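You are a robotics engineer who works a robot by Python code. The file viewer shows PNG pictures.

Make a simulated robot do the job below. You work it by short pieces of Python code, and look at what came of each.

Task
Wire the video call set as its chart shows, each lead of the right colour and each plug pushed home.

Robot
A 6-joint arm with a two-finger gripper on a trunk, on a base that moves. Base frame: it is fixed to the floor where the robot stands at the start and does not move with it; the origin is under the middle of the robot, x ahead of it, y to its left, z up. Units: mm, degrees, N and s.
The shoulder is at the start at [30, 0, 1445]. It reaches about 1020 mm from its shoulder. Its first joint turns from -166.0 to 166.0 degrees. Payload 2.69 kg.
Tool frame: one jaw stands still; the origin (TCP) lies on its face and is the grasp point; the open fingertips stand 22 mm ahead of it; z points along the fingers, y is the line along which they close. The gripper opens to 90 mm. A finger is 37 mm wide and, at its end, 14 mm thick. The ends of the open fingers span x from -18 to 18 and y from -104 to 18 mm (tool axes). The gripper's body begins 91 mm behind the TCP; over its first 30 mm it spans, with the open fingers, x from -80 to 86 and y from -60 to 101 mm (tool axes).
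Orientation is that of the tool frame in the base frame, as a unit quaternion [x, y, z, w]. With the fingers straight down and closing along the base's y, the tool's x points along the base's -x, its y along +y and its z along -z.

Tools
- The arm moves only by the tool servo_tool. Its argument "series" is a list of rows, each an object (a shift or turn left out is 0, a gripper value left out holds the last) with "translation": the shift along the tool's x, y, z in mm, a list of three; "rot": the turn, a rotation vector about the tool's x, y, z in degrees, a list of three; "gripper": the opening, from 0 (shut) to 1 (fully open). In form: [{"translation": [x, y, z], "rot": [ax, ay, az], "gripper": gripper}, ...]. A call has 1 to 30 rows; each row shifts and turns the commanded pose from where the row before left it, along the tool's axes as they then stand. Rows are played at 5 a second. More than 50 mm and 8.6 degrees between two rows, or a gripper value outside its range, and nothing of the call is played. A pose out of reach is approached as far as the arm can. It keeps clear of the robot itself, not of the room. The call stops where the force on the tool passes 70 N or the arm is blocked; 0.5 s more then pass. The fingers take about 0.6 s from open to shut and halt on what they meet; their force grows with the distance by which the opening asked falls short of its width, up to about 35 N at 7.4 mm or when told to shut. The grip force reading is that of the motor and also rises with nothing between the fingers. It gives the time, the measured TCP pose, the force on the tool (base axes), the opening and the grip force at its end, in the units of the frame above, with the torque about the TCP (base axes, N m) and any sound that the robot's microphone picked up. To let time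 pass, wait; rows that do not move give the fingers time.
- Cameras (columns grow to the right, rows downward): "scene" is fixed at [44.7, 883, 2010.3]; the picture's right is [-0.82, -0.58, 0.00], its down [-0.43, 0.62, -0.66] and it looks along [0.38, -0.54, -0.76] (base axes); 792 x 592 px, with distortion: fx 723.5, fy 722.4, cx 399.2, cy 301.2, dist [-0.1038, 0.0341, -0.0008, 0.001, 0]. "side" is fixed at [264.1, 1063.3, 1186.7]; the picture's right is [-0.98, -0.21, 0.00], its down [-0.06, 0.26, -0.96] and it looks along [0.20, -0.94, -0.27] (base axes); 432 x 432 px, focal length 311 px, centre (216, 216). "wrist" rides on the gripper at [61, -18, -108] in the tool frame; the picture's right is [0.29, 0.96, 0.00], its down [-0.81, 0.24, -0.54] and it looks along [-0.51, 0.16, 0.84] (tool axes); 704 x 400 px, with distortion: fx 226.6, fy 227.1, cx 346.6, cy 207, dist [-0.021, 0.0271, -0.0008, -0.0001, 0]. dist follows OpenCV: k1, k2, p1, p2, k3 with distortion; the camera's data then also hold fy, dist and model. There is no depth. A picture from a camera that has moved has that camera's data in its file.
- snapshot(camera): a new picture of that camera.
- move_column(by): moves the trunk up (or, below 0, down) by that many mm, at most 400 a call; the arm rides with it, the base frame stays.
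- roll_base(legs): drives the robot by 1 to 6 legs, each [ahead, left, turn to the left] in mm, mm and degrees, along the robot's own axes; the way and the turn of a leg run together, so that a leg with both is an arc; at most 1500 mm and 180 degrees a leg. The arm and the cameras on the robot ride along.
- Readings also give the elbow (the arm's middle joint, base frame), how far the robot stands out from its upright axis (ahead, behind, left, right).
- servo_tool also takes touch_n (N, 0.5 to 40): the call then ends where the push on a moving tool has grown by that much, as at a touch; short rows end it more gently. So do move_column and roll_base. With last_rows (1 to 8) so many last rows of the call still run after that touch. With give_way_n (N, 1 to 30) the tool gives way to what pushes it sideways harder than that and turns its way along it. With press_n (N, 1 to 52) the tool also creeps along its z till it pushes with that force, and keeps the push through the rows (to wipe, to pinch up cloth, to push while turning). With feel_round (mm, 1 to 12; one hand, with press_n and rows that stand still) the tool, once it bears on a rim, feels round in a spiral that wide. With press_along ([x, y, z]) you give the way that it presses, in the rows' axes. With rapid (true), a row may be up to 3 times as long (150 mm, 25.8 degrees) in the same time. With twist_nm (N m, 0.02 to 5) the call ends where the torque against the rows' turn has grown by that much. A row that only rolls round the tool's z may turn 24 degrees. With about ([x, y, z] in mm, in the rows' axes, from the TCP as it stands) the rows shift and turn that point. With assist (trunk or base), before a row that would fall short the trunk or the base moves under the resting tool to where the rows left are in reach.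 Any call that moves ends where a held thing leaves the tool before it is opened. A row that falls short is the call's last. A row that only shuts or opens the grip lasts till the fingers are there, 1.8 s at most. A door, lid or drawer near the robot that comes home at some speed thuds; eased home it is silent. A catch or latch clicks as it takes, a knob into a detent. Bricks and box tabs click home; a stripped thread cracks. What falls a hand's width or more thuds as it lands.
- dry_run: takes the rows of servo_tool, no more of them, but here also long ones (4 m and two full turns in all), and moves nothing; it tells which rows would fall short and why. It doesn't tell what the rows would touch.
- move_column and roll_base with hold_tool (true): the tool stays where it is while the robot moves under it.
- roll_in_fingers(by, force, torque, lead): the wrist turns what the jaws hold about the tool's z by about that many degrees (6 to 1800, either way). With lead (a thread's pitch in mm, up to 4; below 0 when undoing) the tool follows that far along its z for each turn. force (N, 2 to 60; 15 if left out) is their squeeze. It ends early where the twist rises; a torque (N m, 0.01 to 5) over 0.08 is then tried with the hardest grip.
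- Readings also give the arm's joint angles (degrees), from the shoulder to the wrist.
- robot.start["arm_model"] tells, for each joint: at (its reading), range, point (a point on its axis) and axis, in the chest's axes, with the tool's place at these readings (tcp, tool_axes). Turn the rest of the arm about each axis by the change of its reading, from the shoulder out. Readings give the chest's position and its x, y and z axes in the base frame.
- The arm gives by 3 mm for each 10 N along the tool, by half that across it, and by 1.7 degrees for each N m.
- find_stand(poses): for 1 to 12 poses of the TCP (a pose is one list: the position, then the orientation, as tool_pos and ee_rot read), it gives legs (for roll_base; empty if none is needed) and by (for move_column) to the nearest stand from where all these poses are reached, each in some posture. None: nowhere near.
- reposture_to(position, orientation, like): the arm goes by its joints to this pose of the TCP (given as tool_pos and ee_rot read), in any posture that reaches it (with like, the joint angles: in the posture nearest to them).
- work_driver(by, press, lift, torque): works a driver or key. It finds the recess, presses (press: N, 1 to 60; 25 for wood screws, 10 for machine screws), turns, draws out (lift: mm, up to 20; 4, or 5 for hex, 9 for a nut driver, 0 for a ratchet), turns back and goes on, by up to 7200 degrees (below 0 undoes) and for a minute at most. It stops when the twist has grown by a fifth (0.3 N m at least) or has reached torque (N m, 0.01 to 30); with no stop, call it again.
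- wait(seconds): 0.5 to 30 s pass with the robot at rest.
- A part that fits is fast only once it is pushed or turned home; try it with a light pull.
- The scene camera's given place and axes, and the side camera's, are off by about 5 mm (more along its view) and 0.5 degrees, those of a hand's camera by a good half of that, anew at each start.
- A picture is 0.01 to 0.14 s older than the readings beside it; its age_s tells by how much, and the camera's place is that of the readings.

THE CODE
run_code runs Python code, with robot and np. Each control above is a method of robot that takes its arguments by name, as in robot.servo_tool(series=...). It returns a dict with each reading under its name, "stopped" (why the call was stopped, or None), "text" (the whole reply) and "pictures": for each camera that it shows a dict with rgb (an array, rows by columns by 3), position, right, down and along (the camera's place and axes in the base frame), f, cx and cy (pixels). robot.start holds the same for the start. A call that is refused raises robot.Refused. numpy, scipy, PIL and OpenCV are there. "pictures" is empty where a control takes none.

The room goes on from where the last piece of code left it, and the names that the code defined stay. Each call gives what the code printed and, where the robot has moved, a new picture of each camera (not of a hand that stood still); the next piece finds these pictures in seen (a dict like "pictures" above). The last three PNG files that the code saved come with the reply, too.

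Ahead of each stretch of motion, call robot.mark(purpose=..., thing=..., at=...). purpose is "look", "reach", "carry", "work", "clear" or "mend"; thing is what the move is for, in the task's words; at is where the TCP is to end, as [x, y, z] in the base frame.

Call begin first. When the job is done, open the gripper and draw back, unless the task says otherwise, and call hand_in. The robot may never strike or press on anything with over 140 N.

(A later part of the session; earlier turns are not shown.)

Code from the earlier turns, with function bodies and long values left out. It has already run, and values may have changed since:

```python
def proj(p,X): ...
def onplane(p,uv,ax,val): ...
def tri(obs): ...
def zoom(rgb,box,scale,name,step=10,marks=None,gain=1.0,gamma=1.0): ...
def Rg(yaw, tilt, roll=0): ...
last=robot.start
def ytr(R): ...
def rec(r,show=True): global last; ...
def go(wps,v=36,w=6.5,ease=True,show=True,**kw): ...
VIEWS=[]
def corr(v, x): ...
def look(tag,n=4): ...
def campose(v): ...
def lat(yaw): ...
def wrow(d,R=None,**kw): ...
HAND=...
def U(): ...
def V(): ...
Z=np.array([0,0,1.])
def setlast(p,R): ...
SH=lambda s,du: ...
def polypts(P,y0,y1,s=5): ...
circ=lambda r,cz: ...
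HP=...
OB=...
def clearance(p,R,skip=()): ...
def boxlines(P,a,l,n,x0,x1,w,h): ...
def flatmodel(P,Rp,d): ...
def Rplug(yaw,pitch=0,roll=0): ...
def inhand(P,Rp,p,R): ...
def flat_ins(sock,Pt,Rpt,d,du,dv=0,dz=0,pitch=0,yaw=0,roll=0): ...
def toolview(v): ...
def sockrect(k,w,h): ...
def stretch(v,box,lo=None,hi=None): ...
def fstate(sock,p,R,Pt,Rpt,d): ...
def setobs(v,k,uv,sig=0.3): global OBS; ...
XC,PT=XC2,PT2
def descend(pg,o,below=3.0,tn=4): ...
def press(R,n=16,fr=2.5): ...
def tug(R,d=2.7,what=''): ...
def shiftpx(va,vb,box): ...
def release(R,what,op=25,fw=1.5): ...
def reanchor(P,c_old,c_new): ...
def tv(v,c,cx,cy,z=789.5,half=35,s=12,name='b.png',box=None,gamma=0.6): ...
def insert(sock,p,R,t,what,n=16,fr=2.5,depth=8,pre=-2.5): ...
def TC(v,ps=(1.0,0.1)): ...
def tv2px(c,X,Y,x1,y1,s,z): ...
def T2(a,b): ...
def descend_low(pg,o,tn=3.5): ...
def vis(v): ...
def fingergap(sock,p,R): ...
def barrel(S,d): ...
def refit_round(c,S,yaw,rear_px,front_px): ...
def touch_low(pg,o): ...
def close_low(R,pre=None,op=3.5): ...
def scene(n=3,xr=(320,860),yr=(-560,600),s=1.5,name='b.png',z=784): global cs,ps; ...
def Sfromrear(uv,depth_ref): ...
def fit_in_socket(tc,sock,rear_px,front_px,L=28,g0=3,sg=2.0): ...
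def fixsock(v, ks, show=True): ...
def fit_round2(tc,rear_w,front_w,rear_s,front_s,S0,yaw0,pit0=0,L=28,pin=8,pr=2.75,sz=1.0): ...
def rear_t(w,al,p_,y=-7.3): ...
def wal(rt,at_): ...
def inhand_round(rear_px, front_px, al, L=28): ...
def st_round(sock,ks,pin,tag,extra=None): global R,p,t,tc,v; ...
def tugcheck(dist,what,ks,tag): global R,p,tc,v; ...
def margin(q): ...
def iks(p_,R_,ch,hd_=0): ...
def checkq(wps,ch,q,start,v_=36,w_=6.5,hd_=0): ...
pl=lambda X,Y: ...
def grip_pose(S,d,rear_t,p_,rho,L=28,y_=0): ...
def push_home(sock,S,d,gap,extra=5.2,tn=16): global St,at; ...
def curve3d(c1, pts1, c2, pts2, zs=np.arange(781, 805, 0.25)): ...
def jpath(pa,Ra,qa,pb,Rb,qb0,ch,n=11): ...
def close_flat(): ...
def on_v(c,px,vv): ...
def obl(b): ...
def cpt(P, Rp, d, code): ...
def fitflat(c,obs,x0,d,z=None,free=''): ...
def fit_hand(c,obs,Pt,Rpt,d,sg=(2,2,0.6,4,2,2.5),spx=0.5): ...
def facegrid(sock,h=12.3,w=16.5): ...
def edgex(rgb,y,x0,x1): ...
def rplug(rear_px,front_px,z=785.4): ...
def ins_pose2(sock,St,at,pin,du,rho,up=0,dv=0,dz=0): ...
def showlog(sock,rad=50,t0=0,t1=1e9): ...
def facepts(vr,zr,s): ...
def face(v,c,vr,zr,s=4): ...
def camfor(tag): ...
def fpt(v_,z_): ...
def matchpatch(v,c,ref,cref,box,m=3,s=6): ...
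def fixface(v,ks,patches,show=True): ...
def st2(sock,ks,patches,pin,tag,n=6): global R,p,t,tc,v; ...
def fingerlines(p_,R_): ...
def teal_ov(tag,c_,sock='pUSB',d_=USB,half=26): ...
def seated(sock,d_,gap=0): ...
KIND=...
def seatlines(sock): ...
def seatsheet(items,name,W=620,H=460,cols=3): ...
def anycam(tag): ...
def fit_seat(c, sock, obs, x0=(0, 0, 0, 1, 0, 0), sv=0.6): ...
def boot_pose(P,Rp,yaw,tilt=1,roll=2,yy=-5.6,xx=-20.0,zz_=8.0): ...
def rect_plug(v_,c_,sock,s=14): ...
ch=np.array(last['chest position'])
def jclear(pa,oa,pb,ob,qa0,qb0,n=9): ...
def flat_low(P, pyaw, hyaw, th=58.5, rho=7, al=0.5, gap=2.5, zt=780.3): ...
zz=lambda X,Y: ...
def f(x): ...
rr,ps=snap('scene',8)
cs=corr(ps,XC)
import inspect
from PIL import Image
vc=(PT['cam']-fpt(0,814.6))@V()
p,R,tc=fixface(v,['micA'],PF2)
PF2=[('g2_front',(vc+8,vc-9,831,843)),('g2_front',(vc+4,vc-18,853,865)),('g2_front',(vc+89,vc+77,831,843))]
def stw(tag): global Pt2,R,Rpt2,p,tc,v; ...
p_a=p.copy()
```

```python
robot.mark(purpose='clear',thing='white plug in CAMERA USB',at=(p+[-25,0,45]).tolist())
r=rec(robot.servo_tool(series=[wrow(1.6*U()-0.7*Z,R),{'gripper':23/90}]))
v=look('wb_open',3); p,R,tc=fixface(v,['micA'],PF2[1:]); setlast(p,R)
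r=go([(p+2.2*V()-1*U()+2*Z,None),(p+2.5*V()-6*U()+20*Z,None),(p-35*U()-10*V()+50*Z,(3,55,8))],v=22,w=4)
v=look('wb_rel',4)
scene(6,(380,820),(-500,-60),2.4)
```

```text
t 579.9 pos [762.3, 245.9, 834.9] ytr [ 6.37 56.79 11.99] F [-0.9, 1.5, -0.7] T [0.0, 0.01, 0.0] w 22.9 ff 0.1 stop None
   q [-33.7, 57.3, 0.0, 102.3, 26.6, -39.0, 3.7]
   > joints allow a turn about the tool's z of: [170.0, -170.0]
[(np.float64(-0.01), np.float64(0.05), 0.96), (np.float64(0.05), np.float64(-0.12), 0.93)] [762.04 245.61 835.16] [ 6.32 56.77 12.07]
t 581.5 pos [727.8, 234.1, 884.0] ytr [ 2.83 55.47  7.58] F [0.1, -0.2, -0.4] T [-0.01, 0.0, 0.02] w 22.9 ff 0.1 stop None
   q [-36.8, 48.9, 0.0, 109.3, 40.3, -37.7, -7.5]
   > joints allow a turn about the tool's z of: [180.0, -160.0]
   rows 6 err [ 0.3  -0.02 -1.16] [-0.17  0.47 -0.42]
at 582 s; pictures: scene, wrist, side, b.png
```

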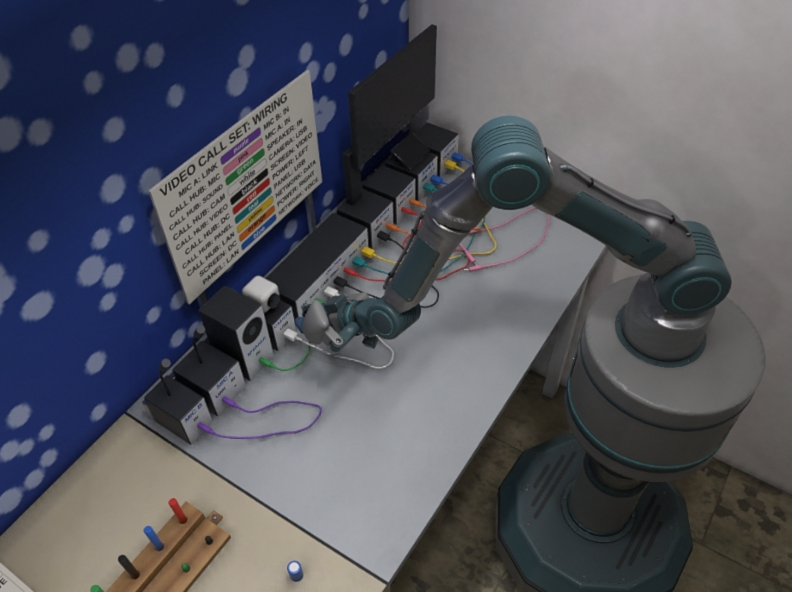

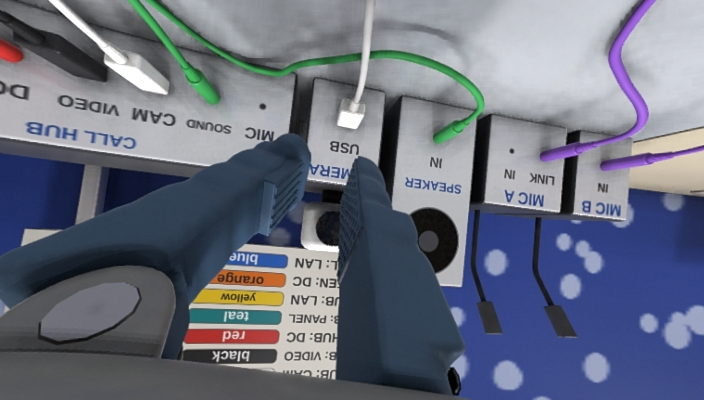

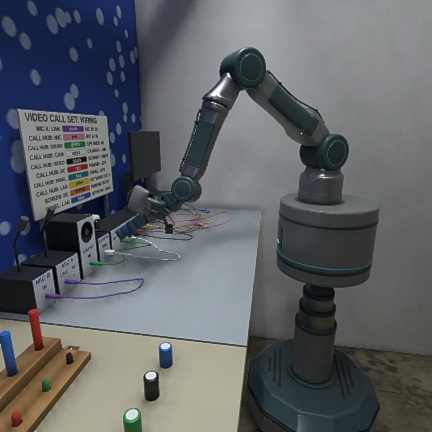

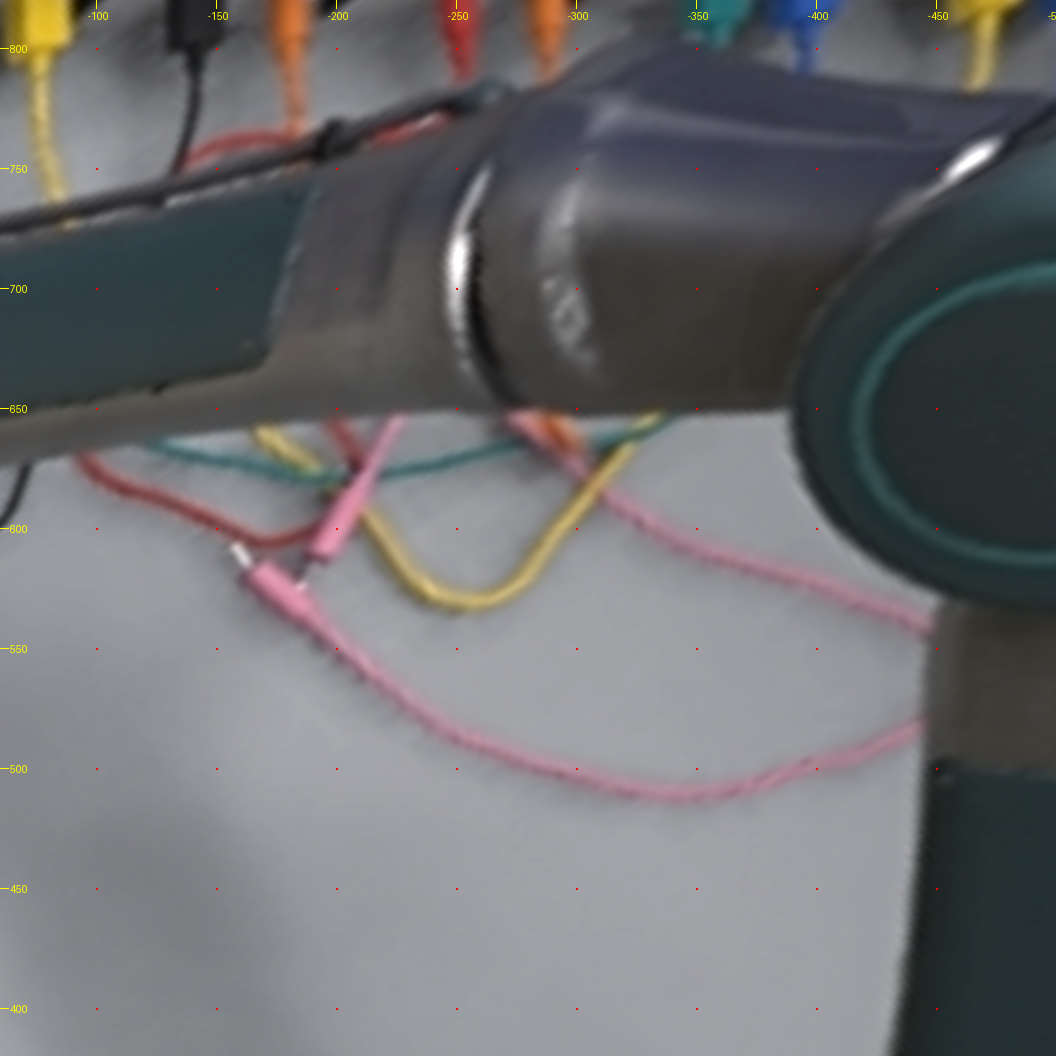

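```python
p,R,tc=fixface(v,['hMIC','micA'],[('g2_front',(vc+14,vc-14,831,843))])
VW={x['tag']:x for x in VIEWS}
print(KIND)
seatsheet([(v,tc,k) for k in ['cam','hCAM','hSND','hVID','spk','link','micB']],'a.png',cols=4)
zoom(v['rgb'],(20,0,230,120),6,'b.png',gamma=0.9)
```

```text
[(np.float64(0.11), np.float64(0.07), 0.96)] [727.21 234.21 884.44] [ 2.85 55.38  7.7 ]
{'micB': 'j', 'link': 'j', 'micA': 'j', 'spk': 'j', 'cam': {'L': 27, 'w': 16.5, 'h': 9.5, 'ls': 8.5, 'ws': 12, 'hs': 4.5}, 'hMIC': 'j', 'hSND': 'j', 'hCAM': {'L': 27, 'w': 16.5, 'h': 9.5, 'ls': 8.5, 'ws': 12, 'hs': 4.5}, 'hVID': {'L': 26.6, 'w': 16.8, 'h': 10, 'ls': 8.5, 'ws': 13.5, 'hs': 4.5}, 'hDC': 'b', 'hPAN': {'L': 27, 'w': 16.5, 'h': 9.5, 'ls': 8.5, 'ws': 12, 'hs': 4.5}, 'hLAN': {'L': 27, 'w': 16.5, 'h': 12.3, 'ls': 12, 'ws': 11.5, 'hs': 8.5}, 'sVID': {'L': 26.6, 'w': 16.8, 'h': 10, 'ls': 8.5, 'ws': 13.5, 'hs': 4.5}, 'sDC': 'b', 'pL': 'b', 'pR': 'b', 'pUSB': {'L': 27, 'w': 16.5, 'h': 9.5, 'ls': 8.5, 'ws': 12, 'hs': 4.5}, 'pLAN': {'L': 27, 'w': 16.5, 'h': 12.3, 'ls': 12, 'ws': 11.5, 'hs': 8.5}, 'DATA': {'L': 27, 'w': 16.5, 'h': 12.3, 'ls': 12, 'ws': 11.5, 'hs': 8.5}, 'VOICE': {'L': 27, 'w': 16.5, 'h': 12.3, 'ls': 12, 'ws': 11.5, 'hs': 8.5}}
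at 582 s; pictures: b.png
```

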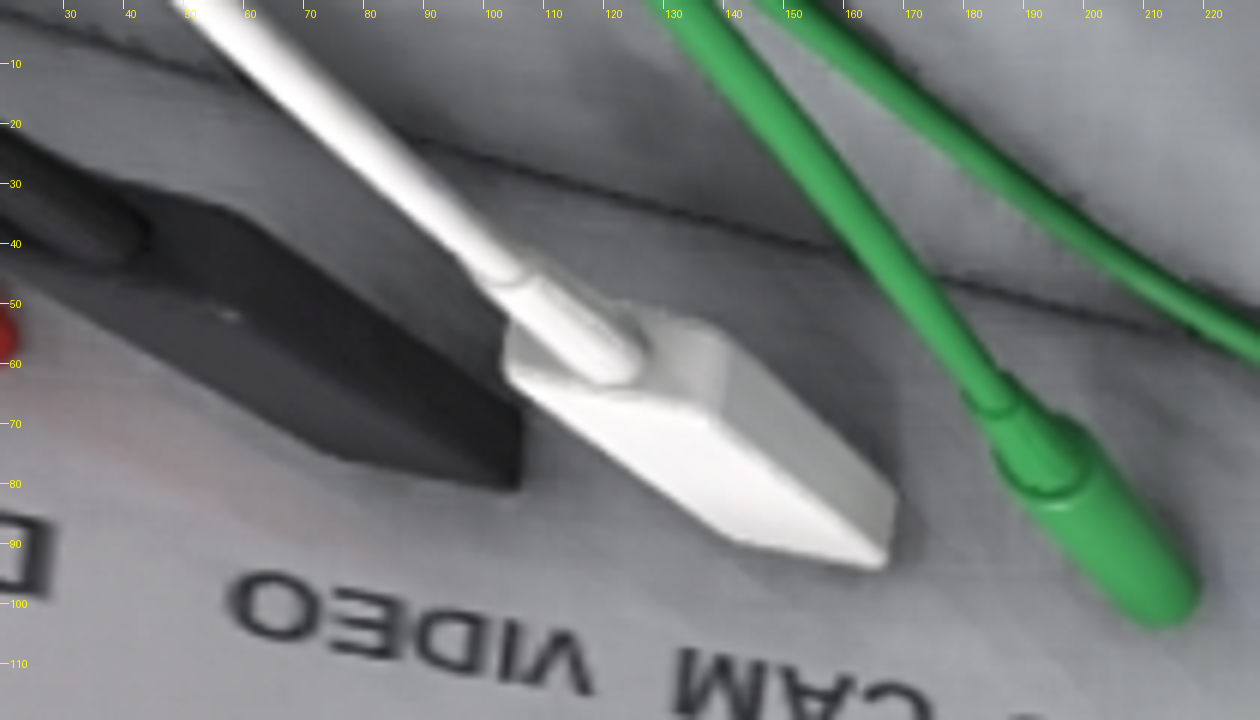

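View /tmp/a.png

```text
The path /tmp/a.png does not exist. Please provide a valid path.
```

```python
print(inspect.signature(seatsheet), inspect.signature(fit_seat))
im=seatsheet([(v,tc,k) for k in ['cam','hCAM','hSND','hVID','spk','link','micB']],'a.png',cols=4)
print(type(im))
import os; print(os.getcwd(), os.listdir('.')[:20])
```

```text
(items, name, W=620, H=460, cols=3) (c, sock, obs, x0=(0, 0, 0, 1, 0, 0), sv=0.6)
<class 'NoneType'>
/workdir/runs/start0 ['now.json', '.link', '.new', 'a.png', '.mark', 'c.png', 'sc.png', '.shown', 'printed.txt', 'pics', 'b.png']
at 582 s; pictures: none, as the robot has not moved
```

```python
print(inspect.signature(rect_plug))
im=rect_plug(v,tc,'hCAM',8); print(type(im), getattr(im,'size',None))
```

```text
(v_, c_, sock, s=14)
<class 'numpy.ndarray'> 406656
at 582 s; pictures: none, as the robot has not moved
```

```python
seatsheet([(v,tc,k) for k in ['cam','hCAM','hSND','hVID','spk','link','micB']],'c.png',W=420,H=340,cols=4)
ims=[rect_plug(v,tc,k,12) for k in ['hCAM','cam']]
Image.fromarray(np.clip(np.hstack(ims),0,255).astype(np.uint8)).save('b.png')
print(os.path.getmtime('c.png'),os.path.getmtime('b.png'),os.path.getmtime('a.png'))
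```

```text
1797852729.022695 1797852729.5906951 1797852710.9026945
at 582 s; pictures: c.png, b.png
```

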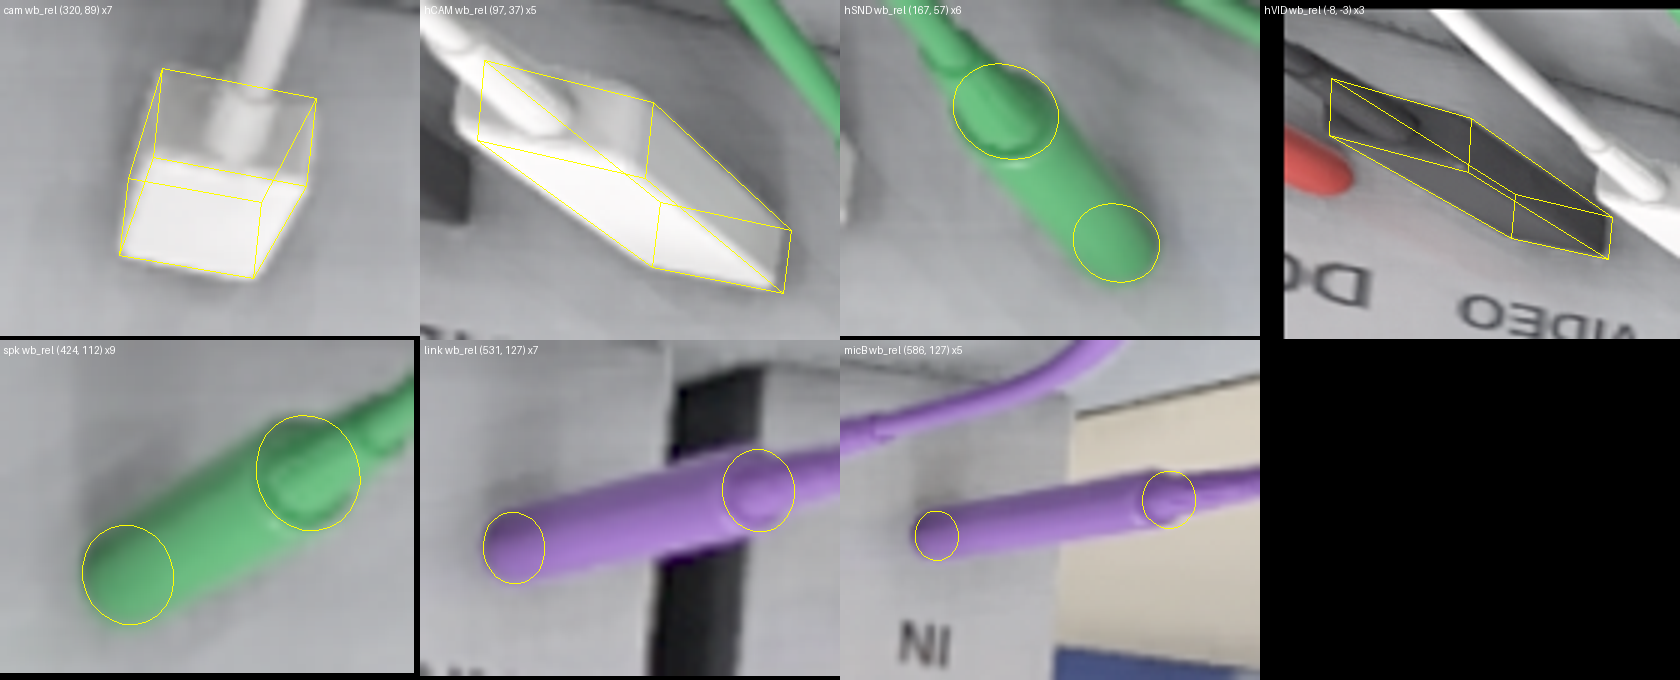

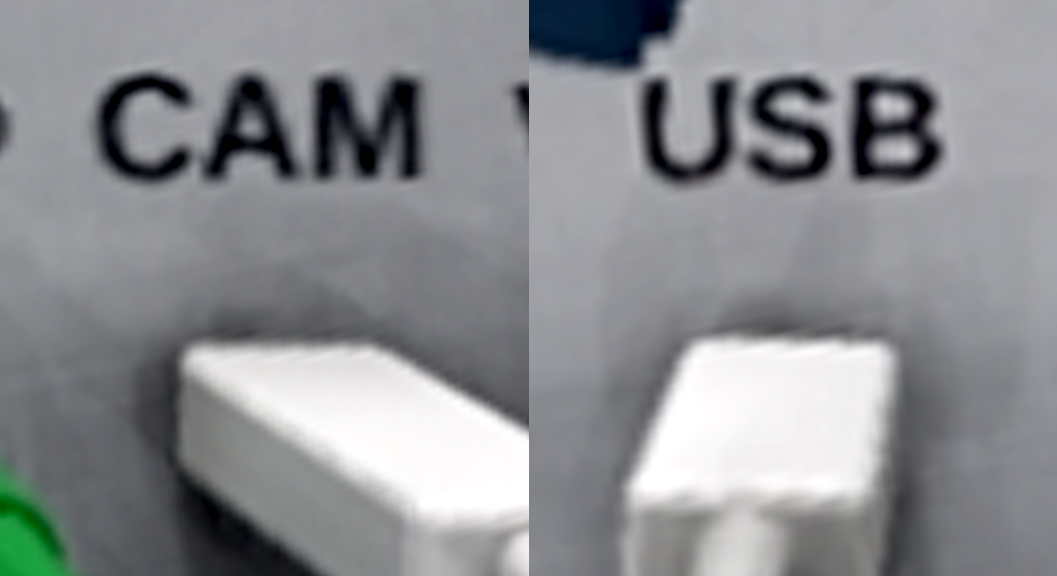

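```python
print(OB); print(HP.keys())
def cab_pose(C,hy,th=48,rho=8,off=5.0,zt=780.3):
    R_=Rg(hy,th,rho); Fp=np.r_[C[:2],zt]+off*lat(hy)
    return Fp-R_@np.array(HAND['F+']),R_
pg,Rl=cab_pose(np.array([596,-340.]),42); print(pg, clearance(pg,Rl))
q0=np.array([-36.8,48.9,0,109.3,40.3,-37.7,-7.5])
wps=[((660,120,905),(8,52,8)),((580,-200,900),(28,48,8)),(pg+[-8,-7,38],(42,48,8),12)]
qe=checkq(wps,ch,q0,(p,R))
Rr=Rg(42,48,8)
for hy,C in [(42,(596,-340)),(20,(560,-400)),(5,(500,-430)),(-10,(400,-420))]:
    pg_,R_=cab_pose(np.array(C,float),hy); print(C,pg_.round(),(pg_+R_@[0,0,-238]).round(),clearance(pg_+[0,0,10],R_))
print([k for k in last.keys()])
```

```text
{'boxes': (0, 100, -498, 543, 700, 869), 'speaker': (0, 100, 286, 367, 700, 954), 'cube': (27, 76, 212, 271, 869, 931), 'lens': (15, 27, 225, 258, 890, 925), 'screen': (54, 72, -462, -122, 981, 1180), 'post': (60, 80, -150, -118, 869, 1000), 'chart': (126, 140, -90, 362, 940, 1240), 'wall': (-600, 200, -700, -531, 0, 2000), 'back': (150, 300, -700, 900, 0, 2000), 'table': (-465, 150, -528, 548, 700, 780), 'panel1': (16, 38, -388, -298, 869, 888), 'panel2': (38, 60, -388, -298, 869, 902), 'panel3': (60, 90, -388, -298, 869, 918)}
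dict_keys(['finger', 'body', 'motor', 'grey', 'cam', 'flange', 'wrist'])
[ 592.36 -341.89  808.49] [(np.float64(-6.0), 'wrist', 'wall'), (np.float64(25.8), 'finger', 'table'), (np.float64(37.2), 'cam', 'table')]
0 [718. 221. 888.   3.  55.   8.] [-36.  48.   0. 112.  38. -38.  -6.] 0.0 (np.float64(99.1), 'finger', 'boxes')
1 [699. 193. 895.   5.  54.   8.] [-34.  45.   0. 118.  32. -39.  -2.] 0.0 (np.float64(108.7), 'finger', 'table')
2 [682. 165. 901.   6.  53.   8.] [-32.  42.   0. 123.  26. -40.   2.] 0.0 (np.float64(115.1), 'finger', 'table')
3 [666. 135. 904.   7.  52.   8.] [-29.  39.   0. 128.  19. -41.   5.] 0.0 (np.float64(119.2), 'finger', 'table')
4 [654. 104. 905.   9.  52.   8.] [-25.  38.   0. 133.  11. -43.   8.] 0.0 (np.float64(120.1), 'finger', 'table')
5 [642.  72. 905.  10.  51.   8.] [-20.  37.   0. 136.   3. -45.  10.] 0.0 (np.float64(120.4), 'finger', 'table')
6 [631.  41. 905.  12.  51.   8.] [-14.  36.   0. 139.  -5. -46.  11.] 0.0 (np.float64(120.5), 'finger', 'table')
7 [620.   9. 904.  14.  50.   8.] [ -8.  35.   0. 142. -13. -47.  11.] 0.0 (np.float64(120.6), 'finger', 'table')
8 [610. -24. 904.  16.  49.   8.] [ -2.  34.   0. 143. -22. -48.  12.] 0.0 (np.float64(120.5), 'finger', 'table')
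9 [601. -56. 904.  18.  49.   8.] [  5.  34.   0. 144. -31. -48.  12.] 0.0 (np.float64(120.3), 'finger', 'table')
10 [593. -89. 903.  20.  49.   8.] [ 12.  34.   0. 144. -41. -47.  13.] 0.0 (np.float64(119.9), 'finger', 'table')
11 [ 587. -122.  902.   22.   48.    8.] [ 19.  34.   0. 142. -51. -47.  14.] 0.0 (np.float64(119.4), 'finger', 'table')
12 [ 582. -155.  901.   25.   48.    8.] [ 26.  35.   0. 140. -62. -46.  17.] 0.0 (np.float64(118.7), 'finger', 'table')
13 [ 580. -189.  900.   27.   48.    8.] [ 31.  36.   0. 137. -72. -46.  21.] 0.0 (np.float64(117.7), 'finger', 'table')
14 [ 580. -223.  898.   30.   48.    8.] [ 36.  37.   0. 132. -83. -46.  25.] 0.0 (np.float64(114.9), 'finger', 'table')
15 [ 580. -255.  889.   33.   48.    8.] [ 40.  40.   0. 127. -92. -48.  28.] 0.0 (np.float64(103.0), 'wrist', 'wall')
16 [ 581. -287.  876.   36.   48.    8.] [  43.   43.    0.  121. -100.  -49.   31.] 0.0 (np.float64(64.1), 'wrist', 'wall')
17 [ 582. -317.  862.   39.   48.    8.] [  46.   47.    0.  115. -107.  -51.   34.] 0.0 (np.float64(26.3), 'wrist', 'wall')
18 [ 584. -340.  851.   41.   48.    8.] [  48.   50.    0.  110. -112.  -53.   36.] 0.0 (np.float64(-1.6), 'wrist', 'wall')
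19 [ 584. -349.  846.   42.   48.    8.] [  48.   51.    0.  108. -114.  -54.   36.] 0.0 (np.float64(-12.7), 'wrist', 'wall')
(596, -340) [ 592. -342.  808.] [ 476. -477.  966.] [(np.float64(-6.0), 'wrist', 'wall'), (np.float64(35.8), 'finger', 'table'), (np.float64(40.8), 'flange', 'wall')]
(560, -400) [ 556. -400.  808.] [ 397. -482.  966.] [(np.float64(-3.4), 'wrist', 'wall'), (np.float64(30.8), 'flange', 'wall'), (np.float64(31.7), 'body', 'wall')]
(500, -430) [ 496. -429.  808.] [ 322. -467.  966.] [(np.float64(20.9), 'wrist', 'wall'), (np.float64(33.5), 'body', 'wall'), (np.float64(35.8), 'finger', 'table')]
(400, -420) [ 396. -418.  808.] [ 218. -409.  966.] [(np.float64(36.7), 'finger', 'table'), (np.float64(66.2), 'finger', 'wall'), (np.float64(72.9), 'body', 'wall')]
['stopped', 'text', 'clock', 'tool_pos', 'ee_rot', 'wrist_force', 'wrist_torque', 'width', 'finger_force', 'joint angles', 'elbow', "joints allow a turn about the tool's z of", 'trunk travel left (down, up)', 'robot x, y, heading', 'stands out', 'chest position', 'chest axes', 'pictures']
at 582 s; pictures: none, as the robot has not moved
```

```python
for hy,th in [(25,48),(28,46),(30,45),(32,42)]:
    pg_,R_=cab_pose(np.array([604,-326.]),hy,th); print(hy,th,pg_.round(),clearance(pg_,R_))
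pg,Rl=cab_pose(np.array([604,-326.]),28,47)
wps=[((665,120,905),(8,52,8)),((595,-190,895),(22,48,8)),(pg+[-8,-3,42],(28,47,8),15)]
qe=checkq(wps,ch,q0,(p,R))
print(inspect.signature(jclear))
try: print(jclear(qe,ch))
except Exception as e: print(e)
```

```text
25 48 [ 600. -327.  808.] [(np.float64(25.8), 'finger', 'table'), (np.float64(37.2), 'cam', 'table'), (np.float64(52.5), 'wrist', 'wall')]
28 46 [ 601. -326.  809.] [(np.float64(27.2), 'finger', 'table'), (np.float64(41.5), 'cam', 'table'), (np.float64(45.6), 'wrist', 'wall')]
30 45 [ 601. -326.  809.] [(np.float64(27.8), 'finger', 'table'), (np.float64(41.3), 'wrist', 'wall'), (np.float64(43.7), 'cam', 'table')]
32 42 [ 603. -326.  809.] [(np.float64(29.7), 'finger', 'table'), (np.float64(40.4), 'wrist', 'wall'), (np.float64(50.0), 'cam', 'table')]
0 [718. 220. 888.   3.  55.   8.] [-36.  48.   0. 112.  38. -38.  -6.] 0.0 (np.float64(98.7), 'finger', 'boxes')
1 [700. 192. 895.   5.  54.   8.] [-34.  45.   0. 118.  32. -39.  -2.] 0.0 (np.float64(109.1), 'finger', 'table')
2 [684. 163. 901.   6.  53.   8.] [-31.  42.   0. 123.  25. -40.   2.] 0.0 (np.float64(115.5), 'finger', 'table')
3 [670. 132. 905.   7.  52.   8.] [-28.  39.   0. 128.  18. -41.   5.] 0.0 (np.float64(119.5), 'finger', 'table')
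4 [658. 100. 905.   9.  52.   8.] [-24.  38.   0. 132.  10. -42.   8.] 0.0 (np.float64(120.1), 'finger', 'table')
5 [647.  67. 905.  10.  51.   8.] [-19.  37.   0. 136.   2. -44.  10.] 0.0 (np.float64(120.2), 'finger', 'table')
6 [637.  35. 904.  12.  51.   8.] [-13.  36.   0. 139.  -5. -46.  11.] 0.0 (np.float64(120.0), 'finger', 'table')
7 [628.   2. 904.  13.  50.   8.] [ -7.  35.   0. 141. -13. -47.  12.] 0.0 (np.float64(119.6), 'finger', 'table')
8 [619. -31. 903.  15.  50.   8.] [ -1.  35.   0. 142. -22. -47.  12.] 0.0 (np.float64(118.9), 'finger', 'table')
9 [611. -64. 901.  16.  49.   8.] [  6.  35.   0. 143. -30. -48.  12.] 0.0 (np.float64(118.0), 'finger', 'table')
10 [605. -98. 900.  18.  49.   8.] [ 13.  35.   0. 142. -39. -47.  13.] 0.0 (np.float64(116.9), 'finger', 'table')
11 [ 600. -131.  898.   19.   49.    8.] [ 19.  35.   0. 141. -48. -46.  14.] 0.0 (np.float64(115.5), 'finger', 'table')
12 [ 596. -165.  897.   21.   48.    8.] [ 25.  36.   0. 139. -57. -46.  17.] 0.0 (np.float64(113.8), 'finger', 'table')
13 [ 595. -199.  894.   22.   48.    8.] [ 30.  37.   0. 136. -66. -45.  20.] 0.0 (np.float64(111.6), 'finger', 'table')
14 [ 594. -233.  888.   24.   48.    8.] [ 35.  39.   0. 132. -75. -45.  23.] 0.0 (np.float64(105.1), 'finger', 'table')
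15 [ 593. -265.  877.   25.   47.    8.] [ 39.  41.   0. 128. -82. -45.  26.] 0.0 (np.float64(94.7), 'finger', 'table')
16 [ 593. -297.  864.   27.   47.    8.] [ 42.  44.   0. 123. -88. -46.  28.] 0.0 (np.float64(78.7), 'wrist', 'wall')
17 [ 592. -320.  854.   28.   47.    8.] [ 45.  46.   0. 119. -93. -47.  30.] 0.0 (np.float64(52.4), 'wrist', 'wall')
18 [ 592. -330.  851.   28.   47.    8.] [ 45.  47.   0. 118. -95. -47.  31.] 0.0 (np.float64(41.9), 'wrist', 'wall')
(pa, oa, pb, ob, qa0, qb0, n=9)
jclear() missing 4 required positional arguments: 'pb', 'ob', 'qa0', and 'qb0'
at 582 s; pictures: none, as the robot has not moved
```

```python
setlast(p,R); robot.mark(purpose='reach',thing='pink lead (to draw it out from under the other leads)',at=pg.tolist())
r=go(wps)
v=look('pk_hover',5); p,R=campose(v)
Image.fromarray(np.clip(v['rgb'],0,255).astype(np.uint8)).resize((1408,800),Image.LANCZOS).save('a.png')
```

```text
t 586.5 pos [592.7, -328.3, 849.8] ytr [28.21 47.04  8.25] F [-0.6, -0.2, -0.1] T [0.02, -0.03, 0.0] w 15.1 ff 0.1 stop None
   q [45.5, 47.4, 0.0, 117.1, -95.5, -47.3, 32.1]
   > joints allow a turn about the tool's z of: [140.0, -200.0]
   rows 19 err [ 0.25  1.42 -0.76] [0.21 0.04 0.25]
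at 586 s; pictures: scene, wrist, side, a.png
```

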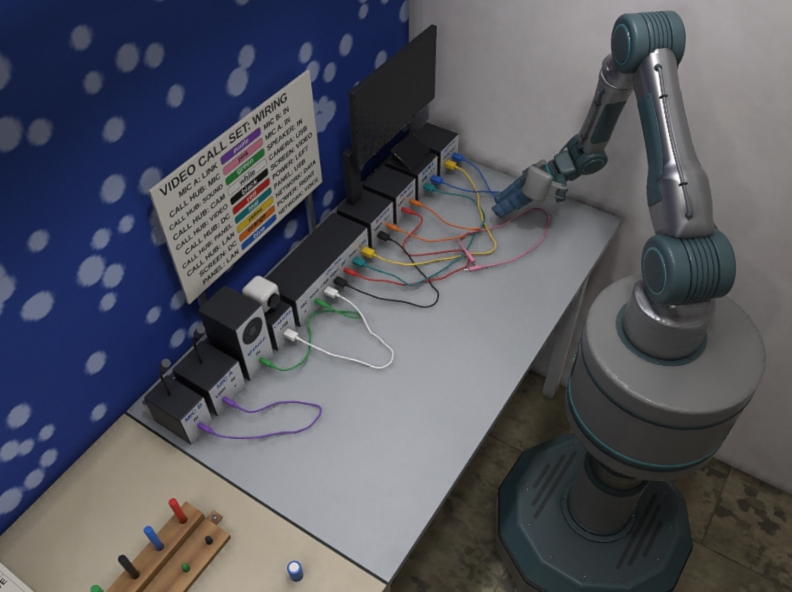

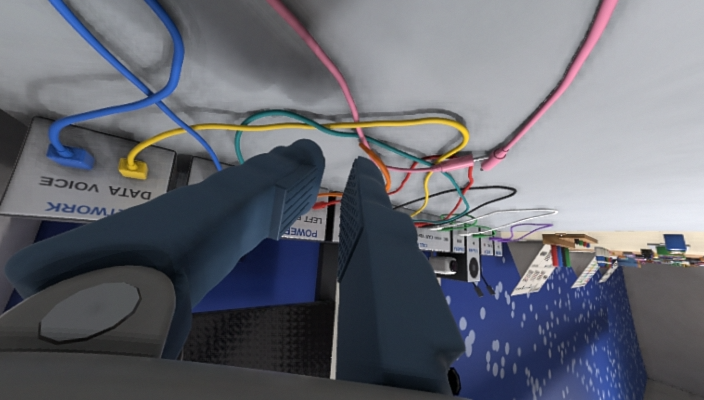

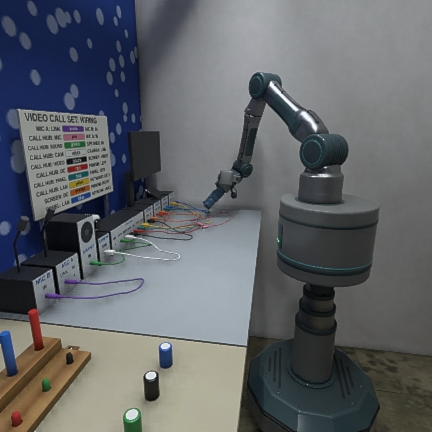

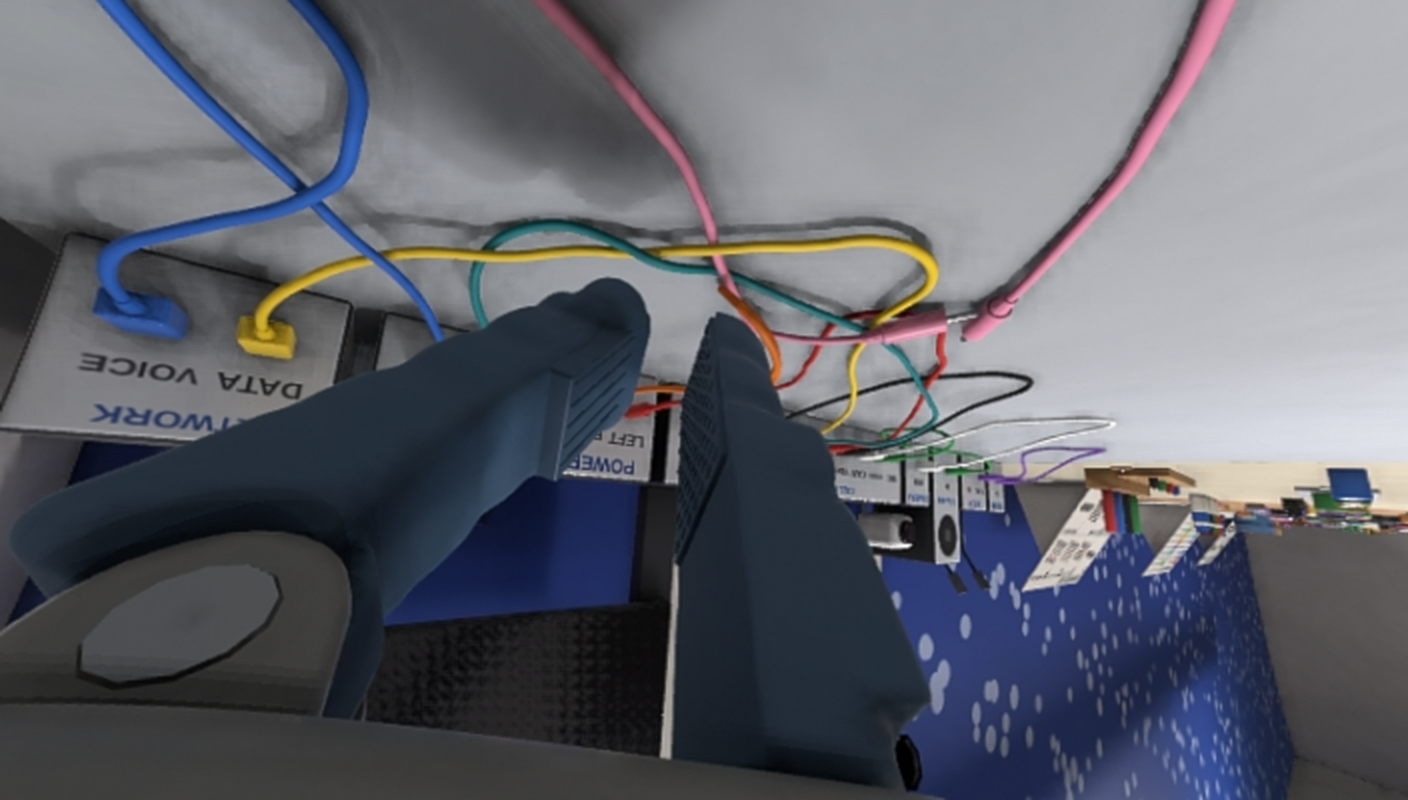

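```python
c=corr(v,XC)
zoom(v['rgb'],(300,60,520,220),6,'a.png',gamma=0.9)
for px in [(276,5),(300,28),(318,50),(335,70),(345,88),(352,105),(356,118)]:
    print(px,onplane(c,px,782.4).round(1))
scene(6,(500,800),(-420,-120),4)
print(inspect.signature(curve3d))
```

```text
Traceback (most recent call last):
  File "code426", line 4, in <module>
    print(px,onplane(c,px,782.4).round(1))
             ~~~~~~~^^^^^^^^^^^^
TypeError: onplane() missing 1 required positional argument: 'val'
at 586 s; pictures: a.png
```

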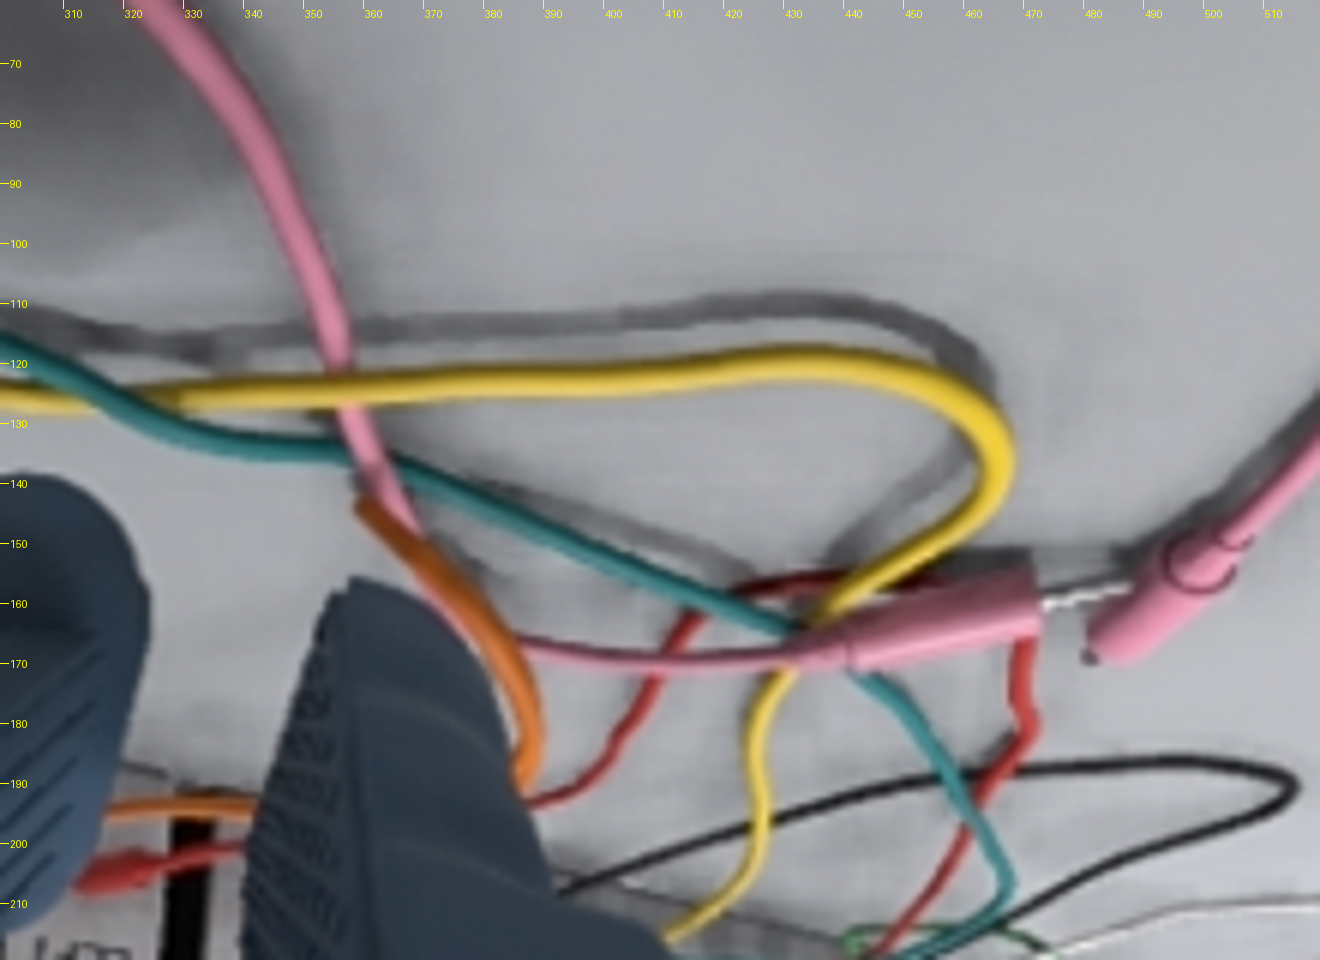

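```python
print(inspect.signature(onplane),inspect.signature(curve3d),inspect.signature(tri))
for px in [(276,5),(300,31),(324,60),(334,72),(343,86),(349,100),(355,115)]:
    print(px,onplane(c,px,2,782.4).round(1))
scene(6,(500,800),(-420,-120),4)
zoom(ps['rgb'],(420,190,530,280),11,'a.png',gamma=0.8)
```

```text
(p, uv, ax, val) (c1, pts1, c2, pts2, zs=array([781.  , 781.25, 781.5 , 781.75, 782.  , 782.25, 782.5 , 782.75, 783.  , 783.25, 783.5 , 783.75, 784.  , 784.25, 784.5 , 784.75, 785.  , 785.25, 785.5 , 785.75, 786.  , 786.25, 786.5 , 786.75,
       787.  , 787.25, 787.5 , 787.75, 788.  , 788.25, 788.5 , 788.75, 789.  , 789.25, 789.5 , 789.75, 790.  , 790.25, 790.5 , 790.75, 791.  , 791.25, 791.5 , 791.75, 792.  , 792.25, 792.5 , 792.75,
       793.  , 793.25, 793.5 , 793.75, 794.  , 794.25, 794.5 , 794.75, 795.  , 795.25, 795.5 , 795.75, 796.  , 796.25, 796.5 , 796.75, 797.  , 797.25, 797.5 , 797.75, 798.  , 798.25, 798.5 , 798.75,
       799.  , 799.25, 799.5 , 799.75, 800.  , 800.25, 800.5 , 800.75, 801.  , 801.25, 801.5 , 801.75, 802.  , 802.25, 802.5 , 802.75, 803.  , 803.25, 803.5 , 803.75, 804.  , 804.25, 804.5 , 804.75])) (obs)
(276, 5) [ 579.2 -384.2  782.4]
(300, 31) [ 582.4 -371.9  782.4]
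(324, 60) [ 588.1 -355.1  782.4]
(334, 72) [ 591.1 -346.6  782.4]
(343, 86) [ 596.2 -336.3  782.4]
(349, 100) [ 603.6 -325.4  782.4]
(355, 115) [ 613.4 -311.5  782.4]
at 586 s; pictures: b.png, a.png
```

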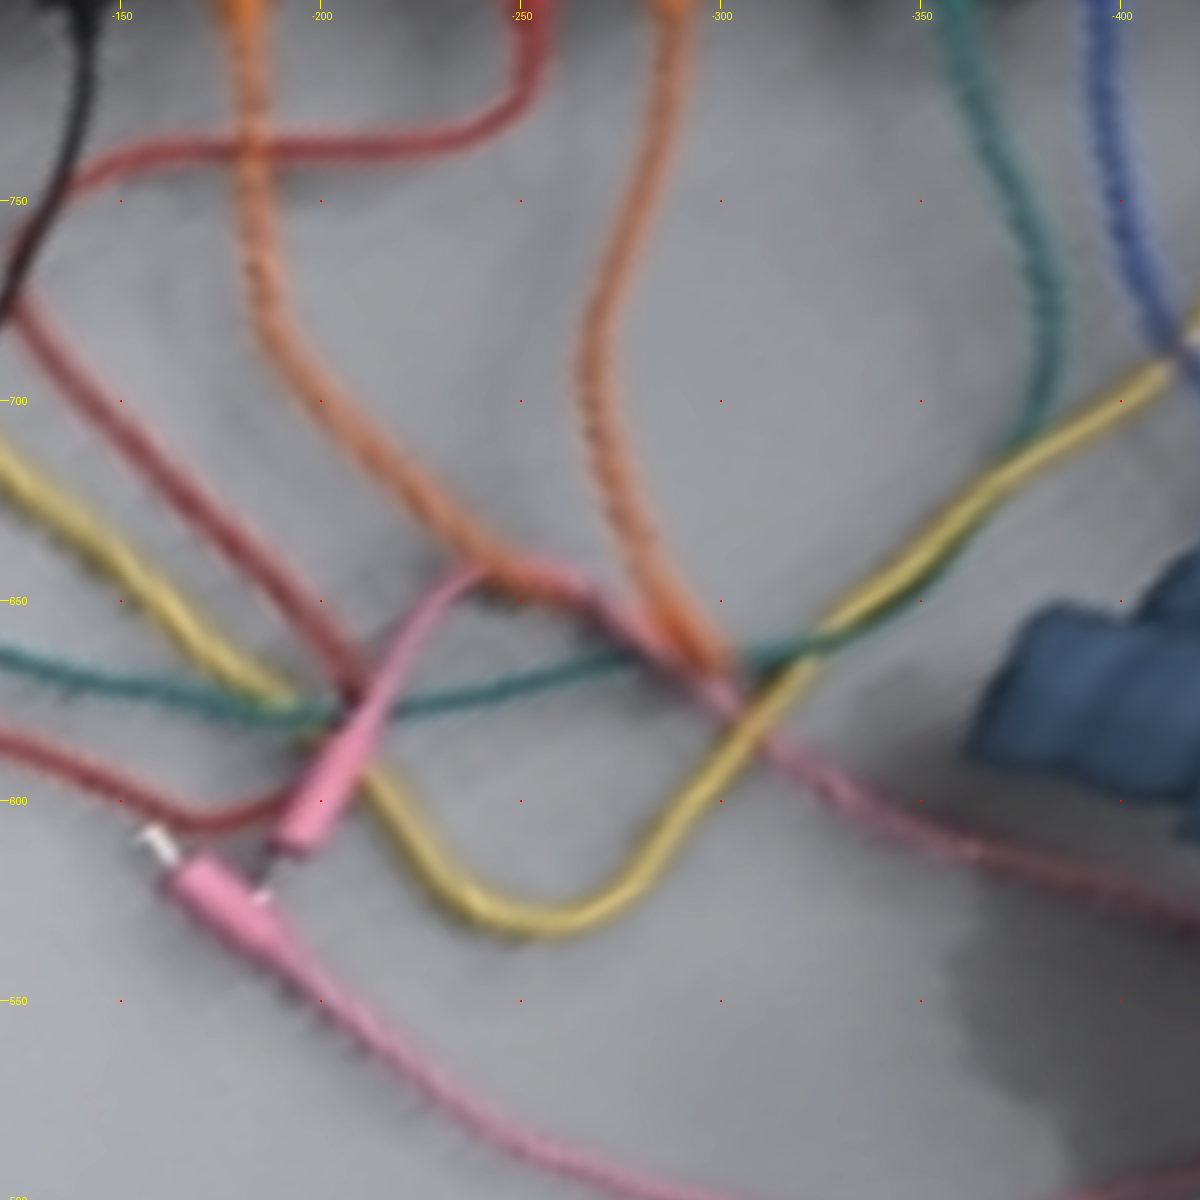

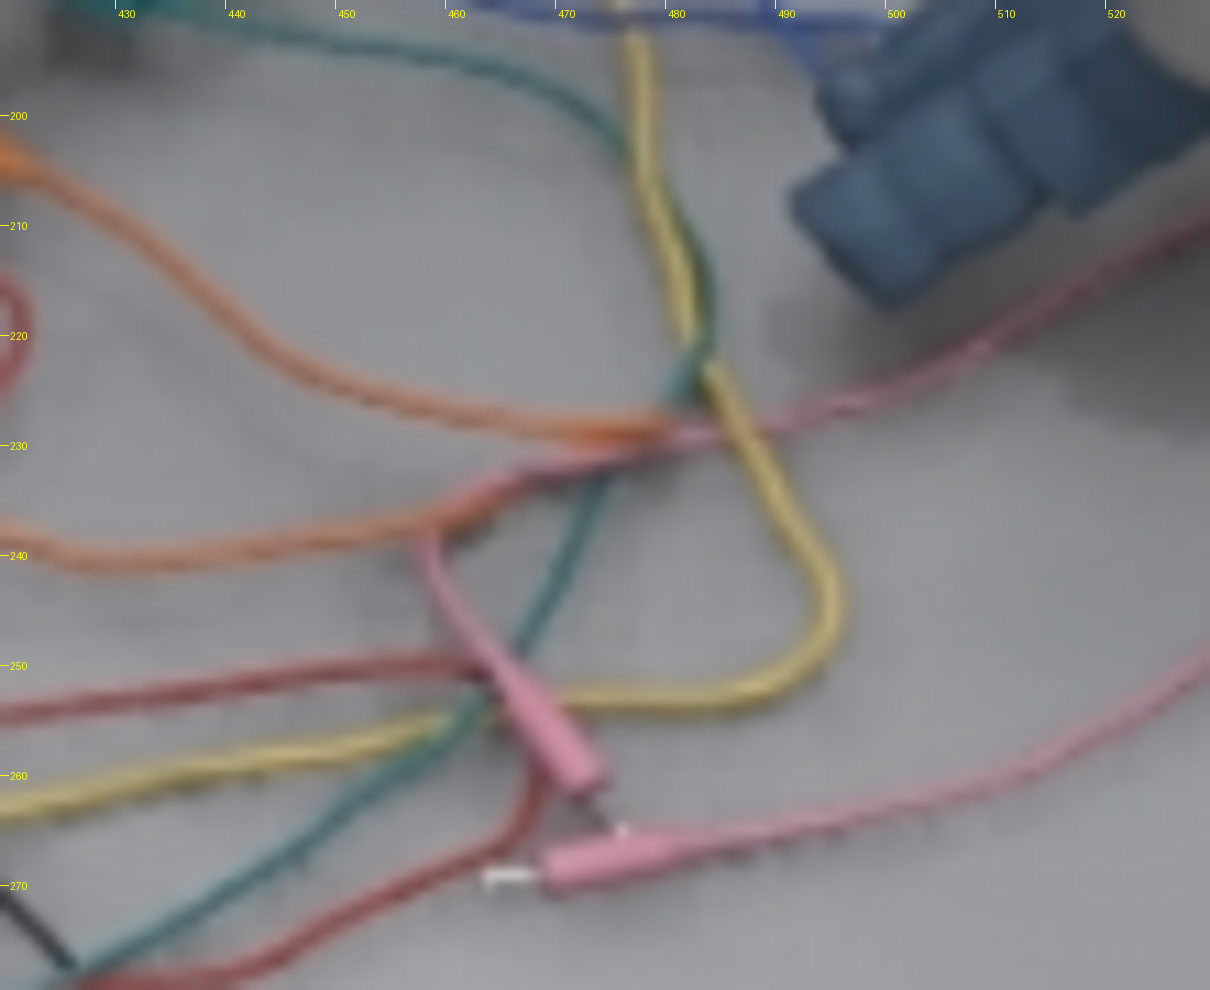

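```python
for z in (785,790,795): print(z,onplane(c,(356,123),2,z).round(1),onplane(c,(380,122),2,z).round(1),[onplane(cs,px,2,z).round(1) for px in [(484,224),(487,229),(491,236)]])
C=np.array([598.5,-333.0])
pg,Rl=cab_pose(C,31,46,8,off=7.5); o=(31,46,8); print(pg,clearance(pg,Rl))
setlast(p,R); robot.mark(purpose='reach',thing='pink lead',at=pg.tolist())
r=go([(pg+[0,0,9],o,17.5)],v=16,w=3)
v=look('pk_pre',4); p,R=campose(v); c=corr(v,XC); print(p,ytr(R))
zoom(v['rgb'],(260,70,420,200),8,'a.png',gamma=0.8,marks=[proj(c,np.r_[C,782.4]),proj(c,pg+Rl@np.array(HAND['F+']))])
```

```text
785 [ 617.4 -306.8  785. ] [ 603.7 -295.6  785. ] [array([ 632.1, -317.2,  785. ]), array([ 616.8, -305.8,  785. ]), array([ 596.2, -289.9,  785. ])]
790 [ 610.9 -312.2  790. ] [ 597.9 -301.6  790. ] [array([ 629.7, -312.3,  790. ]), array([ 614.5, -301. ,  790. ]), array([ 593.9, -285.1,  790. ])]
795 [ 604.3 -317.6  795. ] [ 592.1 -307.6  795. ] [array([ 627.3, -307.4,  795. ]), array([ 612.1, -296.2,  795. ]), array([ 591.7, -280.4,  795. ])]
[ 594.14 -331.51  808.61] [(np.float64(27.2), 'finger', 'table'), (np.float64(32.8), 'wrist', 'wall'), (np.float64(41.5), 'cam', 'table')]
t 587.8 pos [597.2, -331.8, 816.3] ytr [31.09 45.92  8.25] F [0.2, -0.7, -0.8] T [0.0, 0.0, -0.02] w 17.0 ff 0.1 stop None
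   q [45.1, 51.9, 0.0, 113.5, -97.8, -46.6, 31.3]
   > joints allow a turn about the tool's z of: [140.0, -200.0]
   rows 4 err [ 3.06 -0.29 -1.31] [ 0.09 -0.08  0.25]
[ 595.83 -331.14  816.49] [30.92 45.72  8.1 ]
at 588 s; pictures: scene, wrist, side, a.png
```

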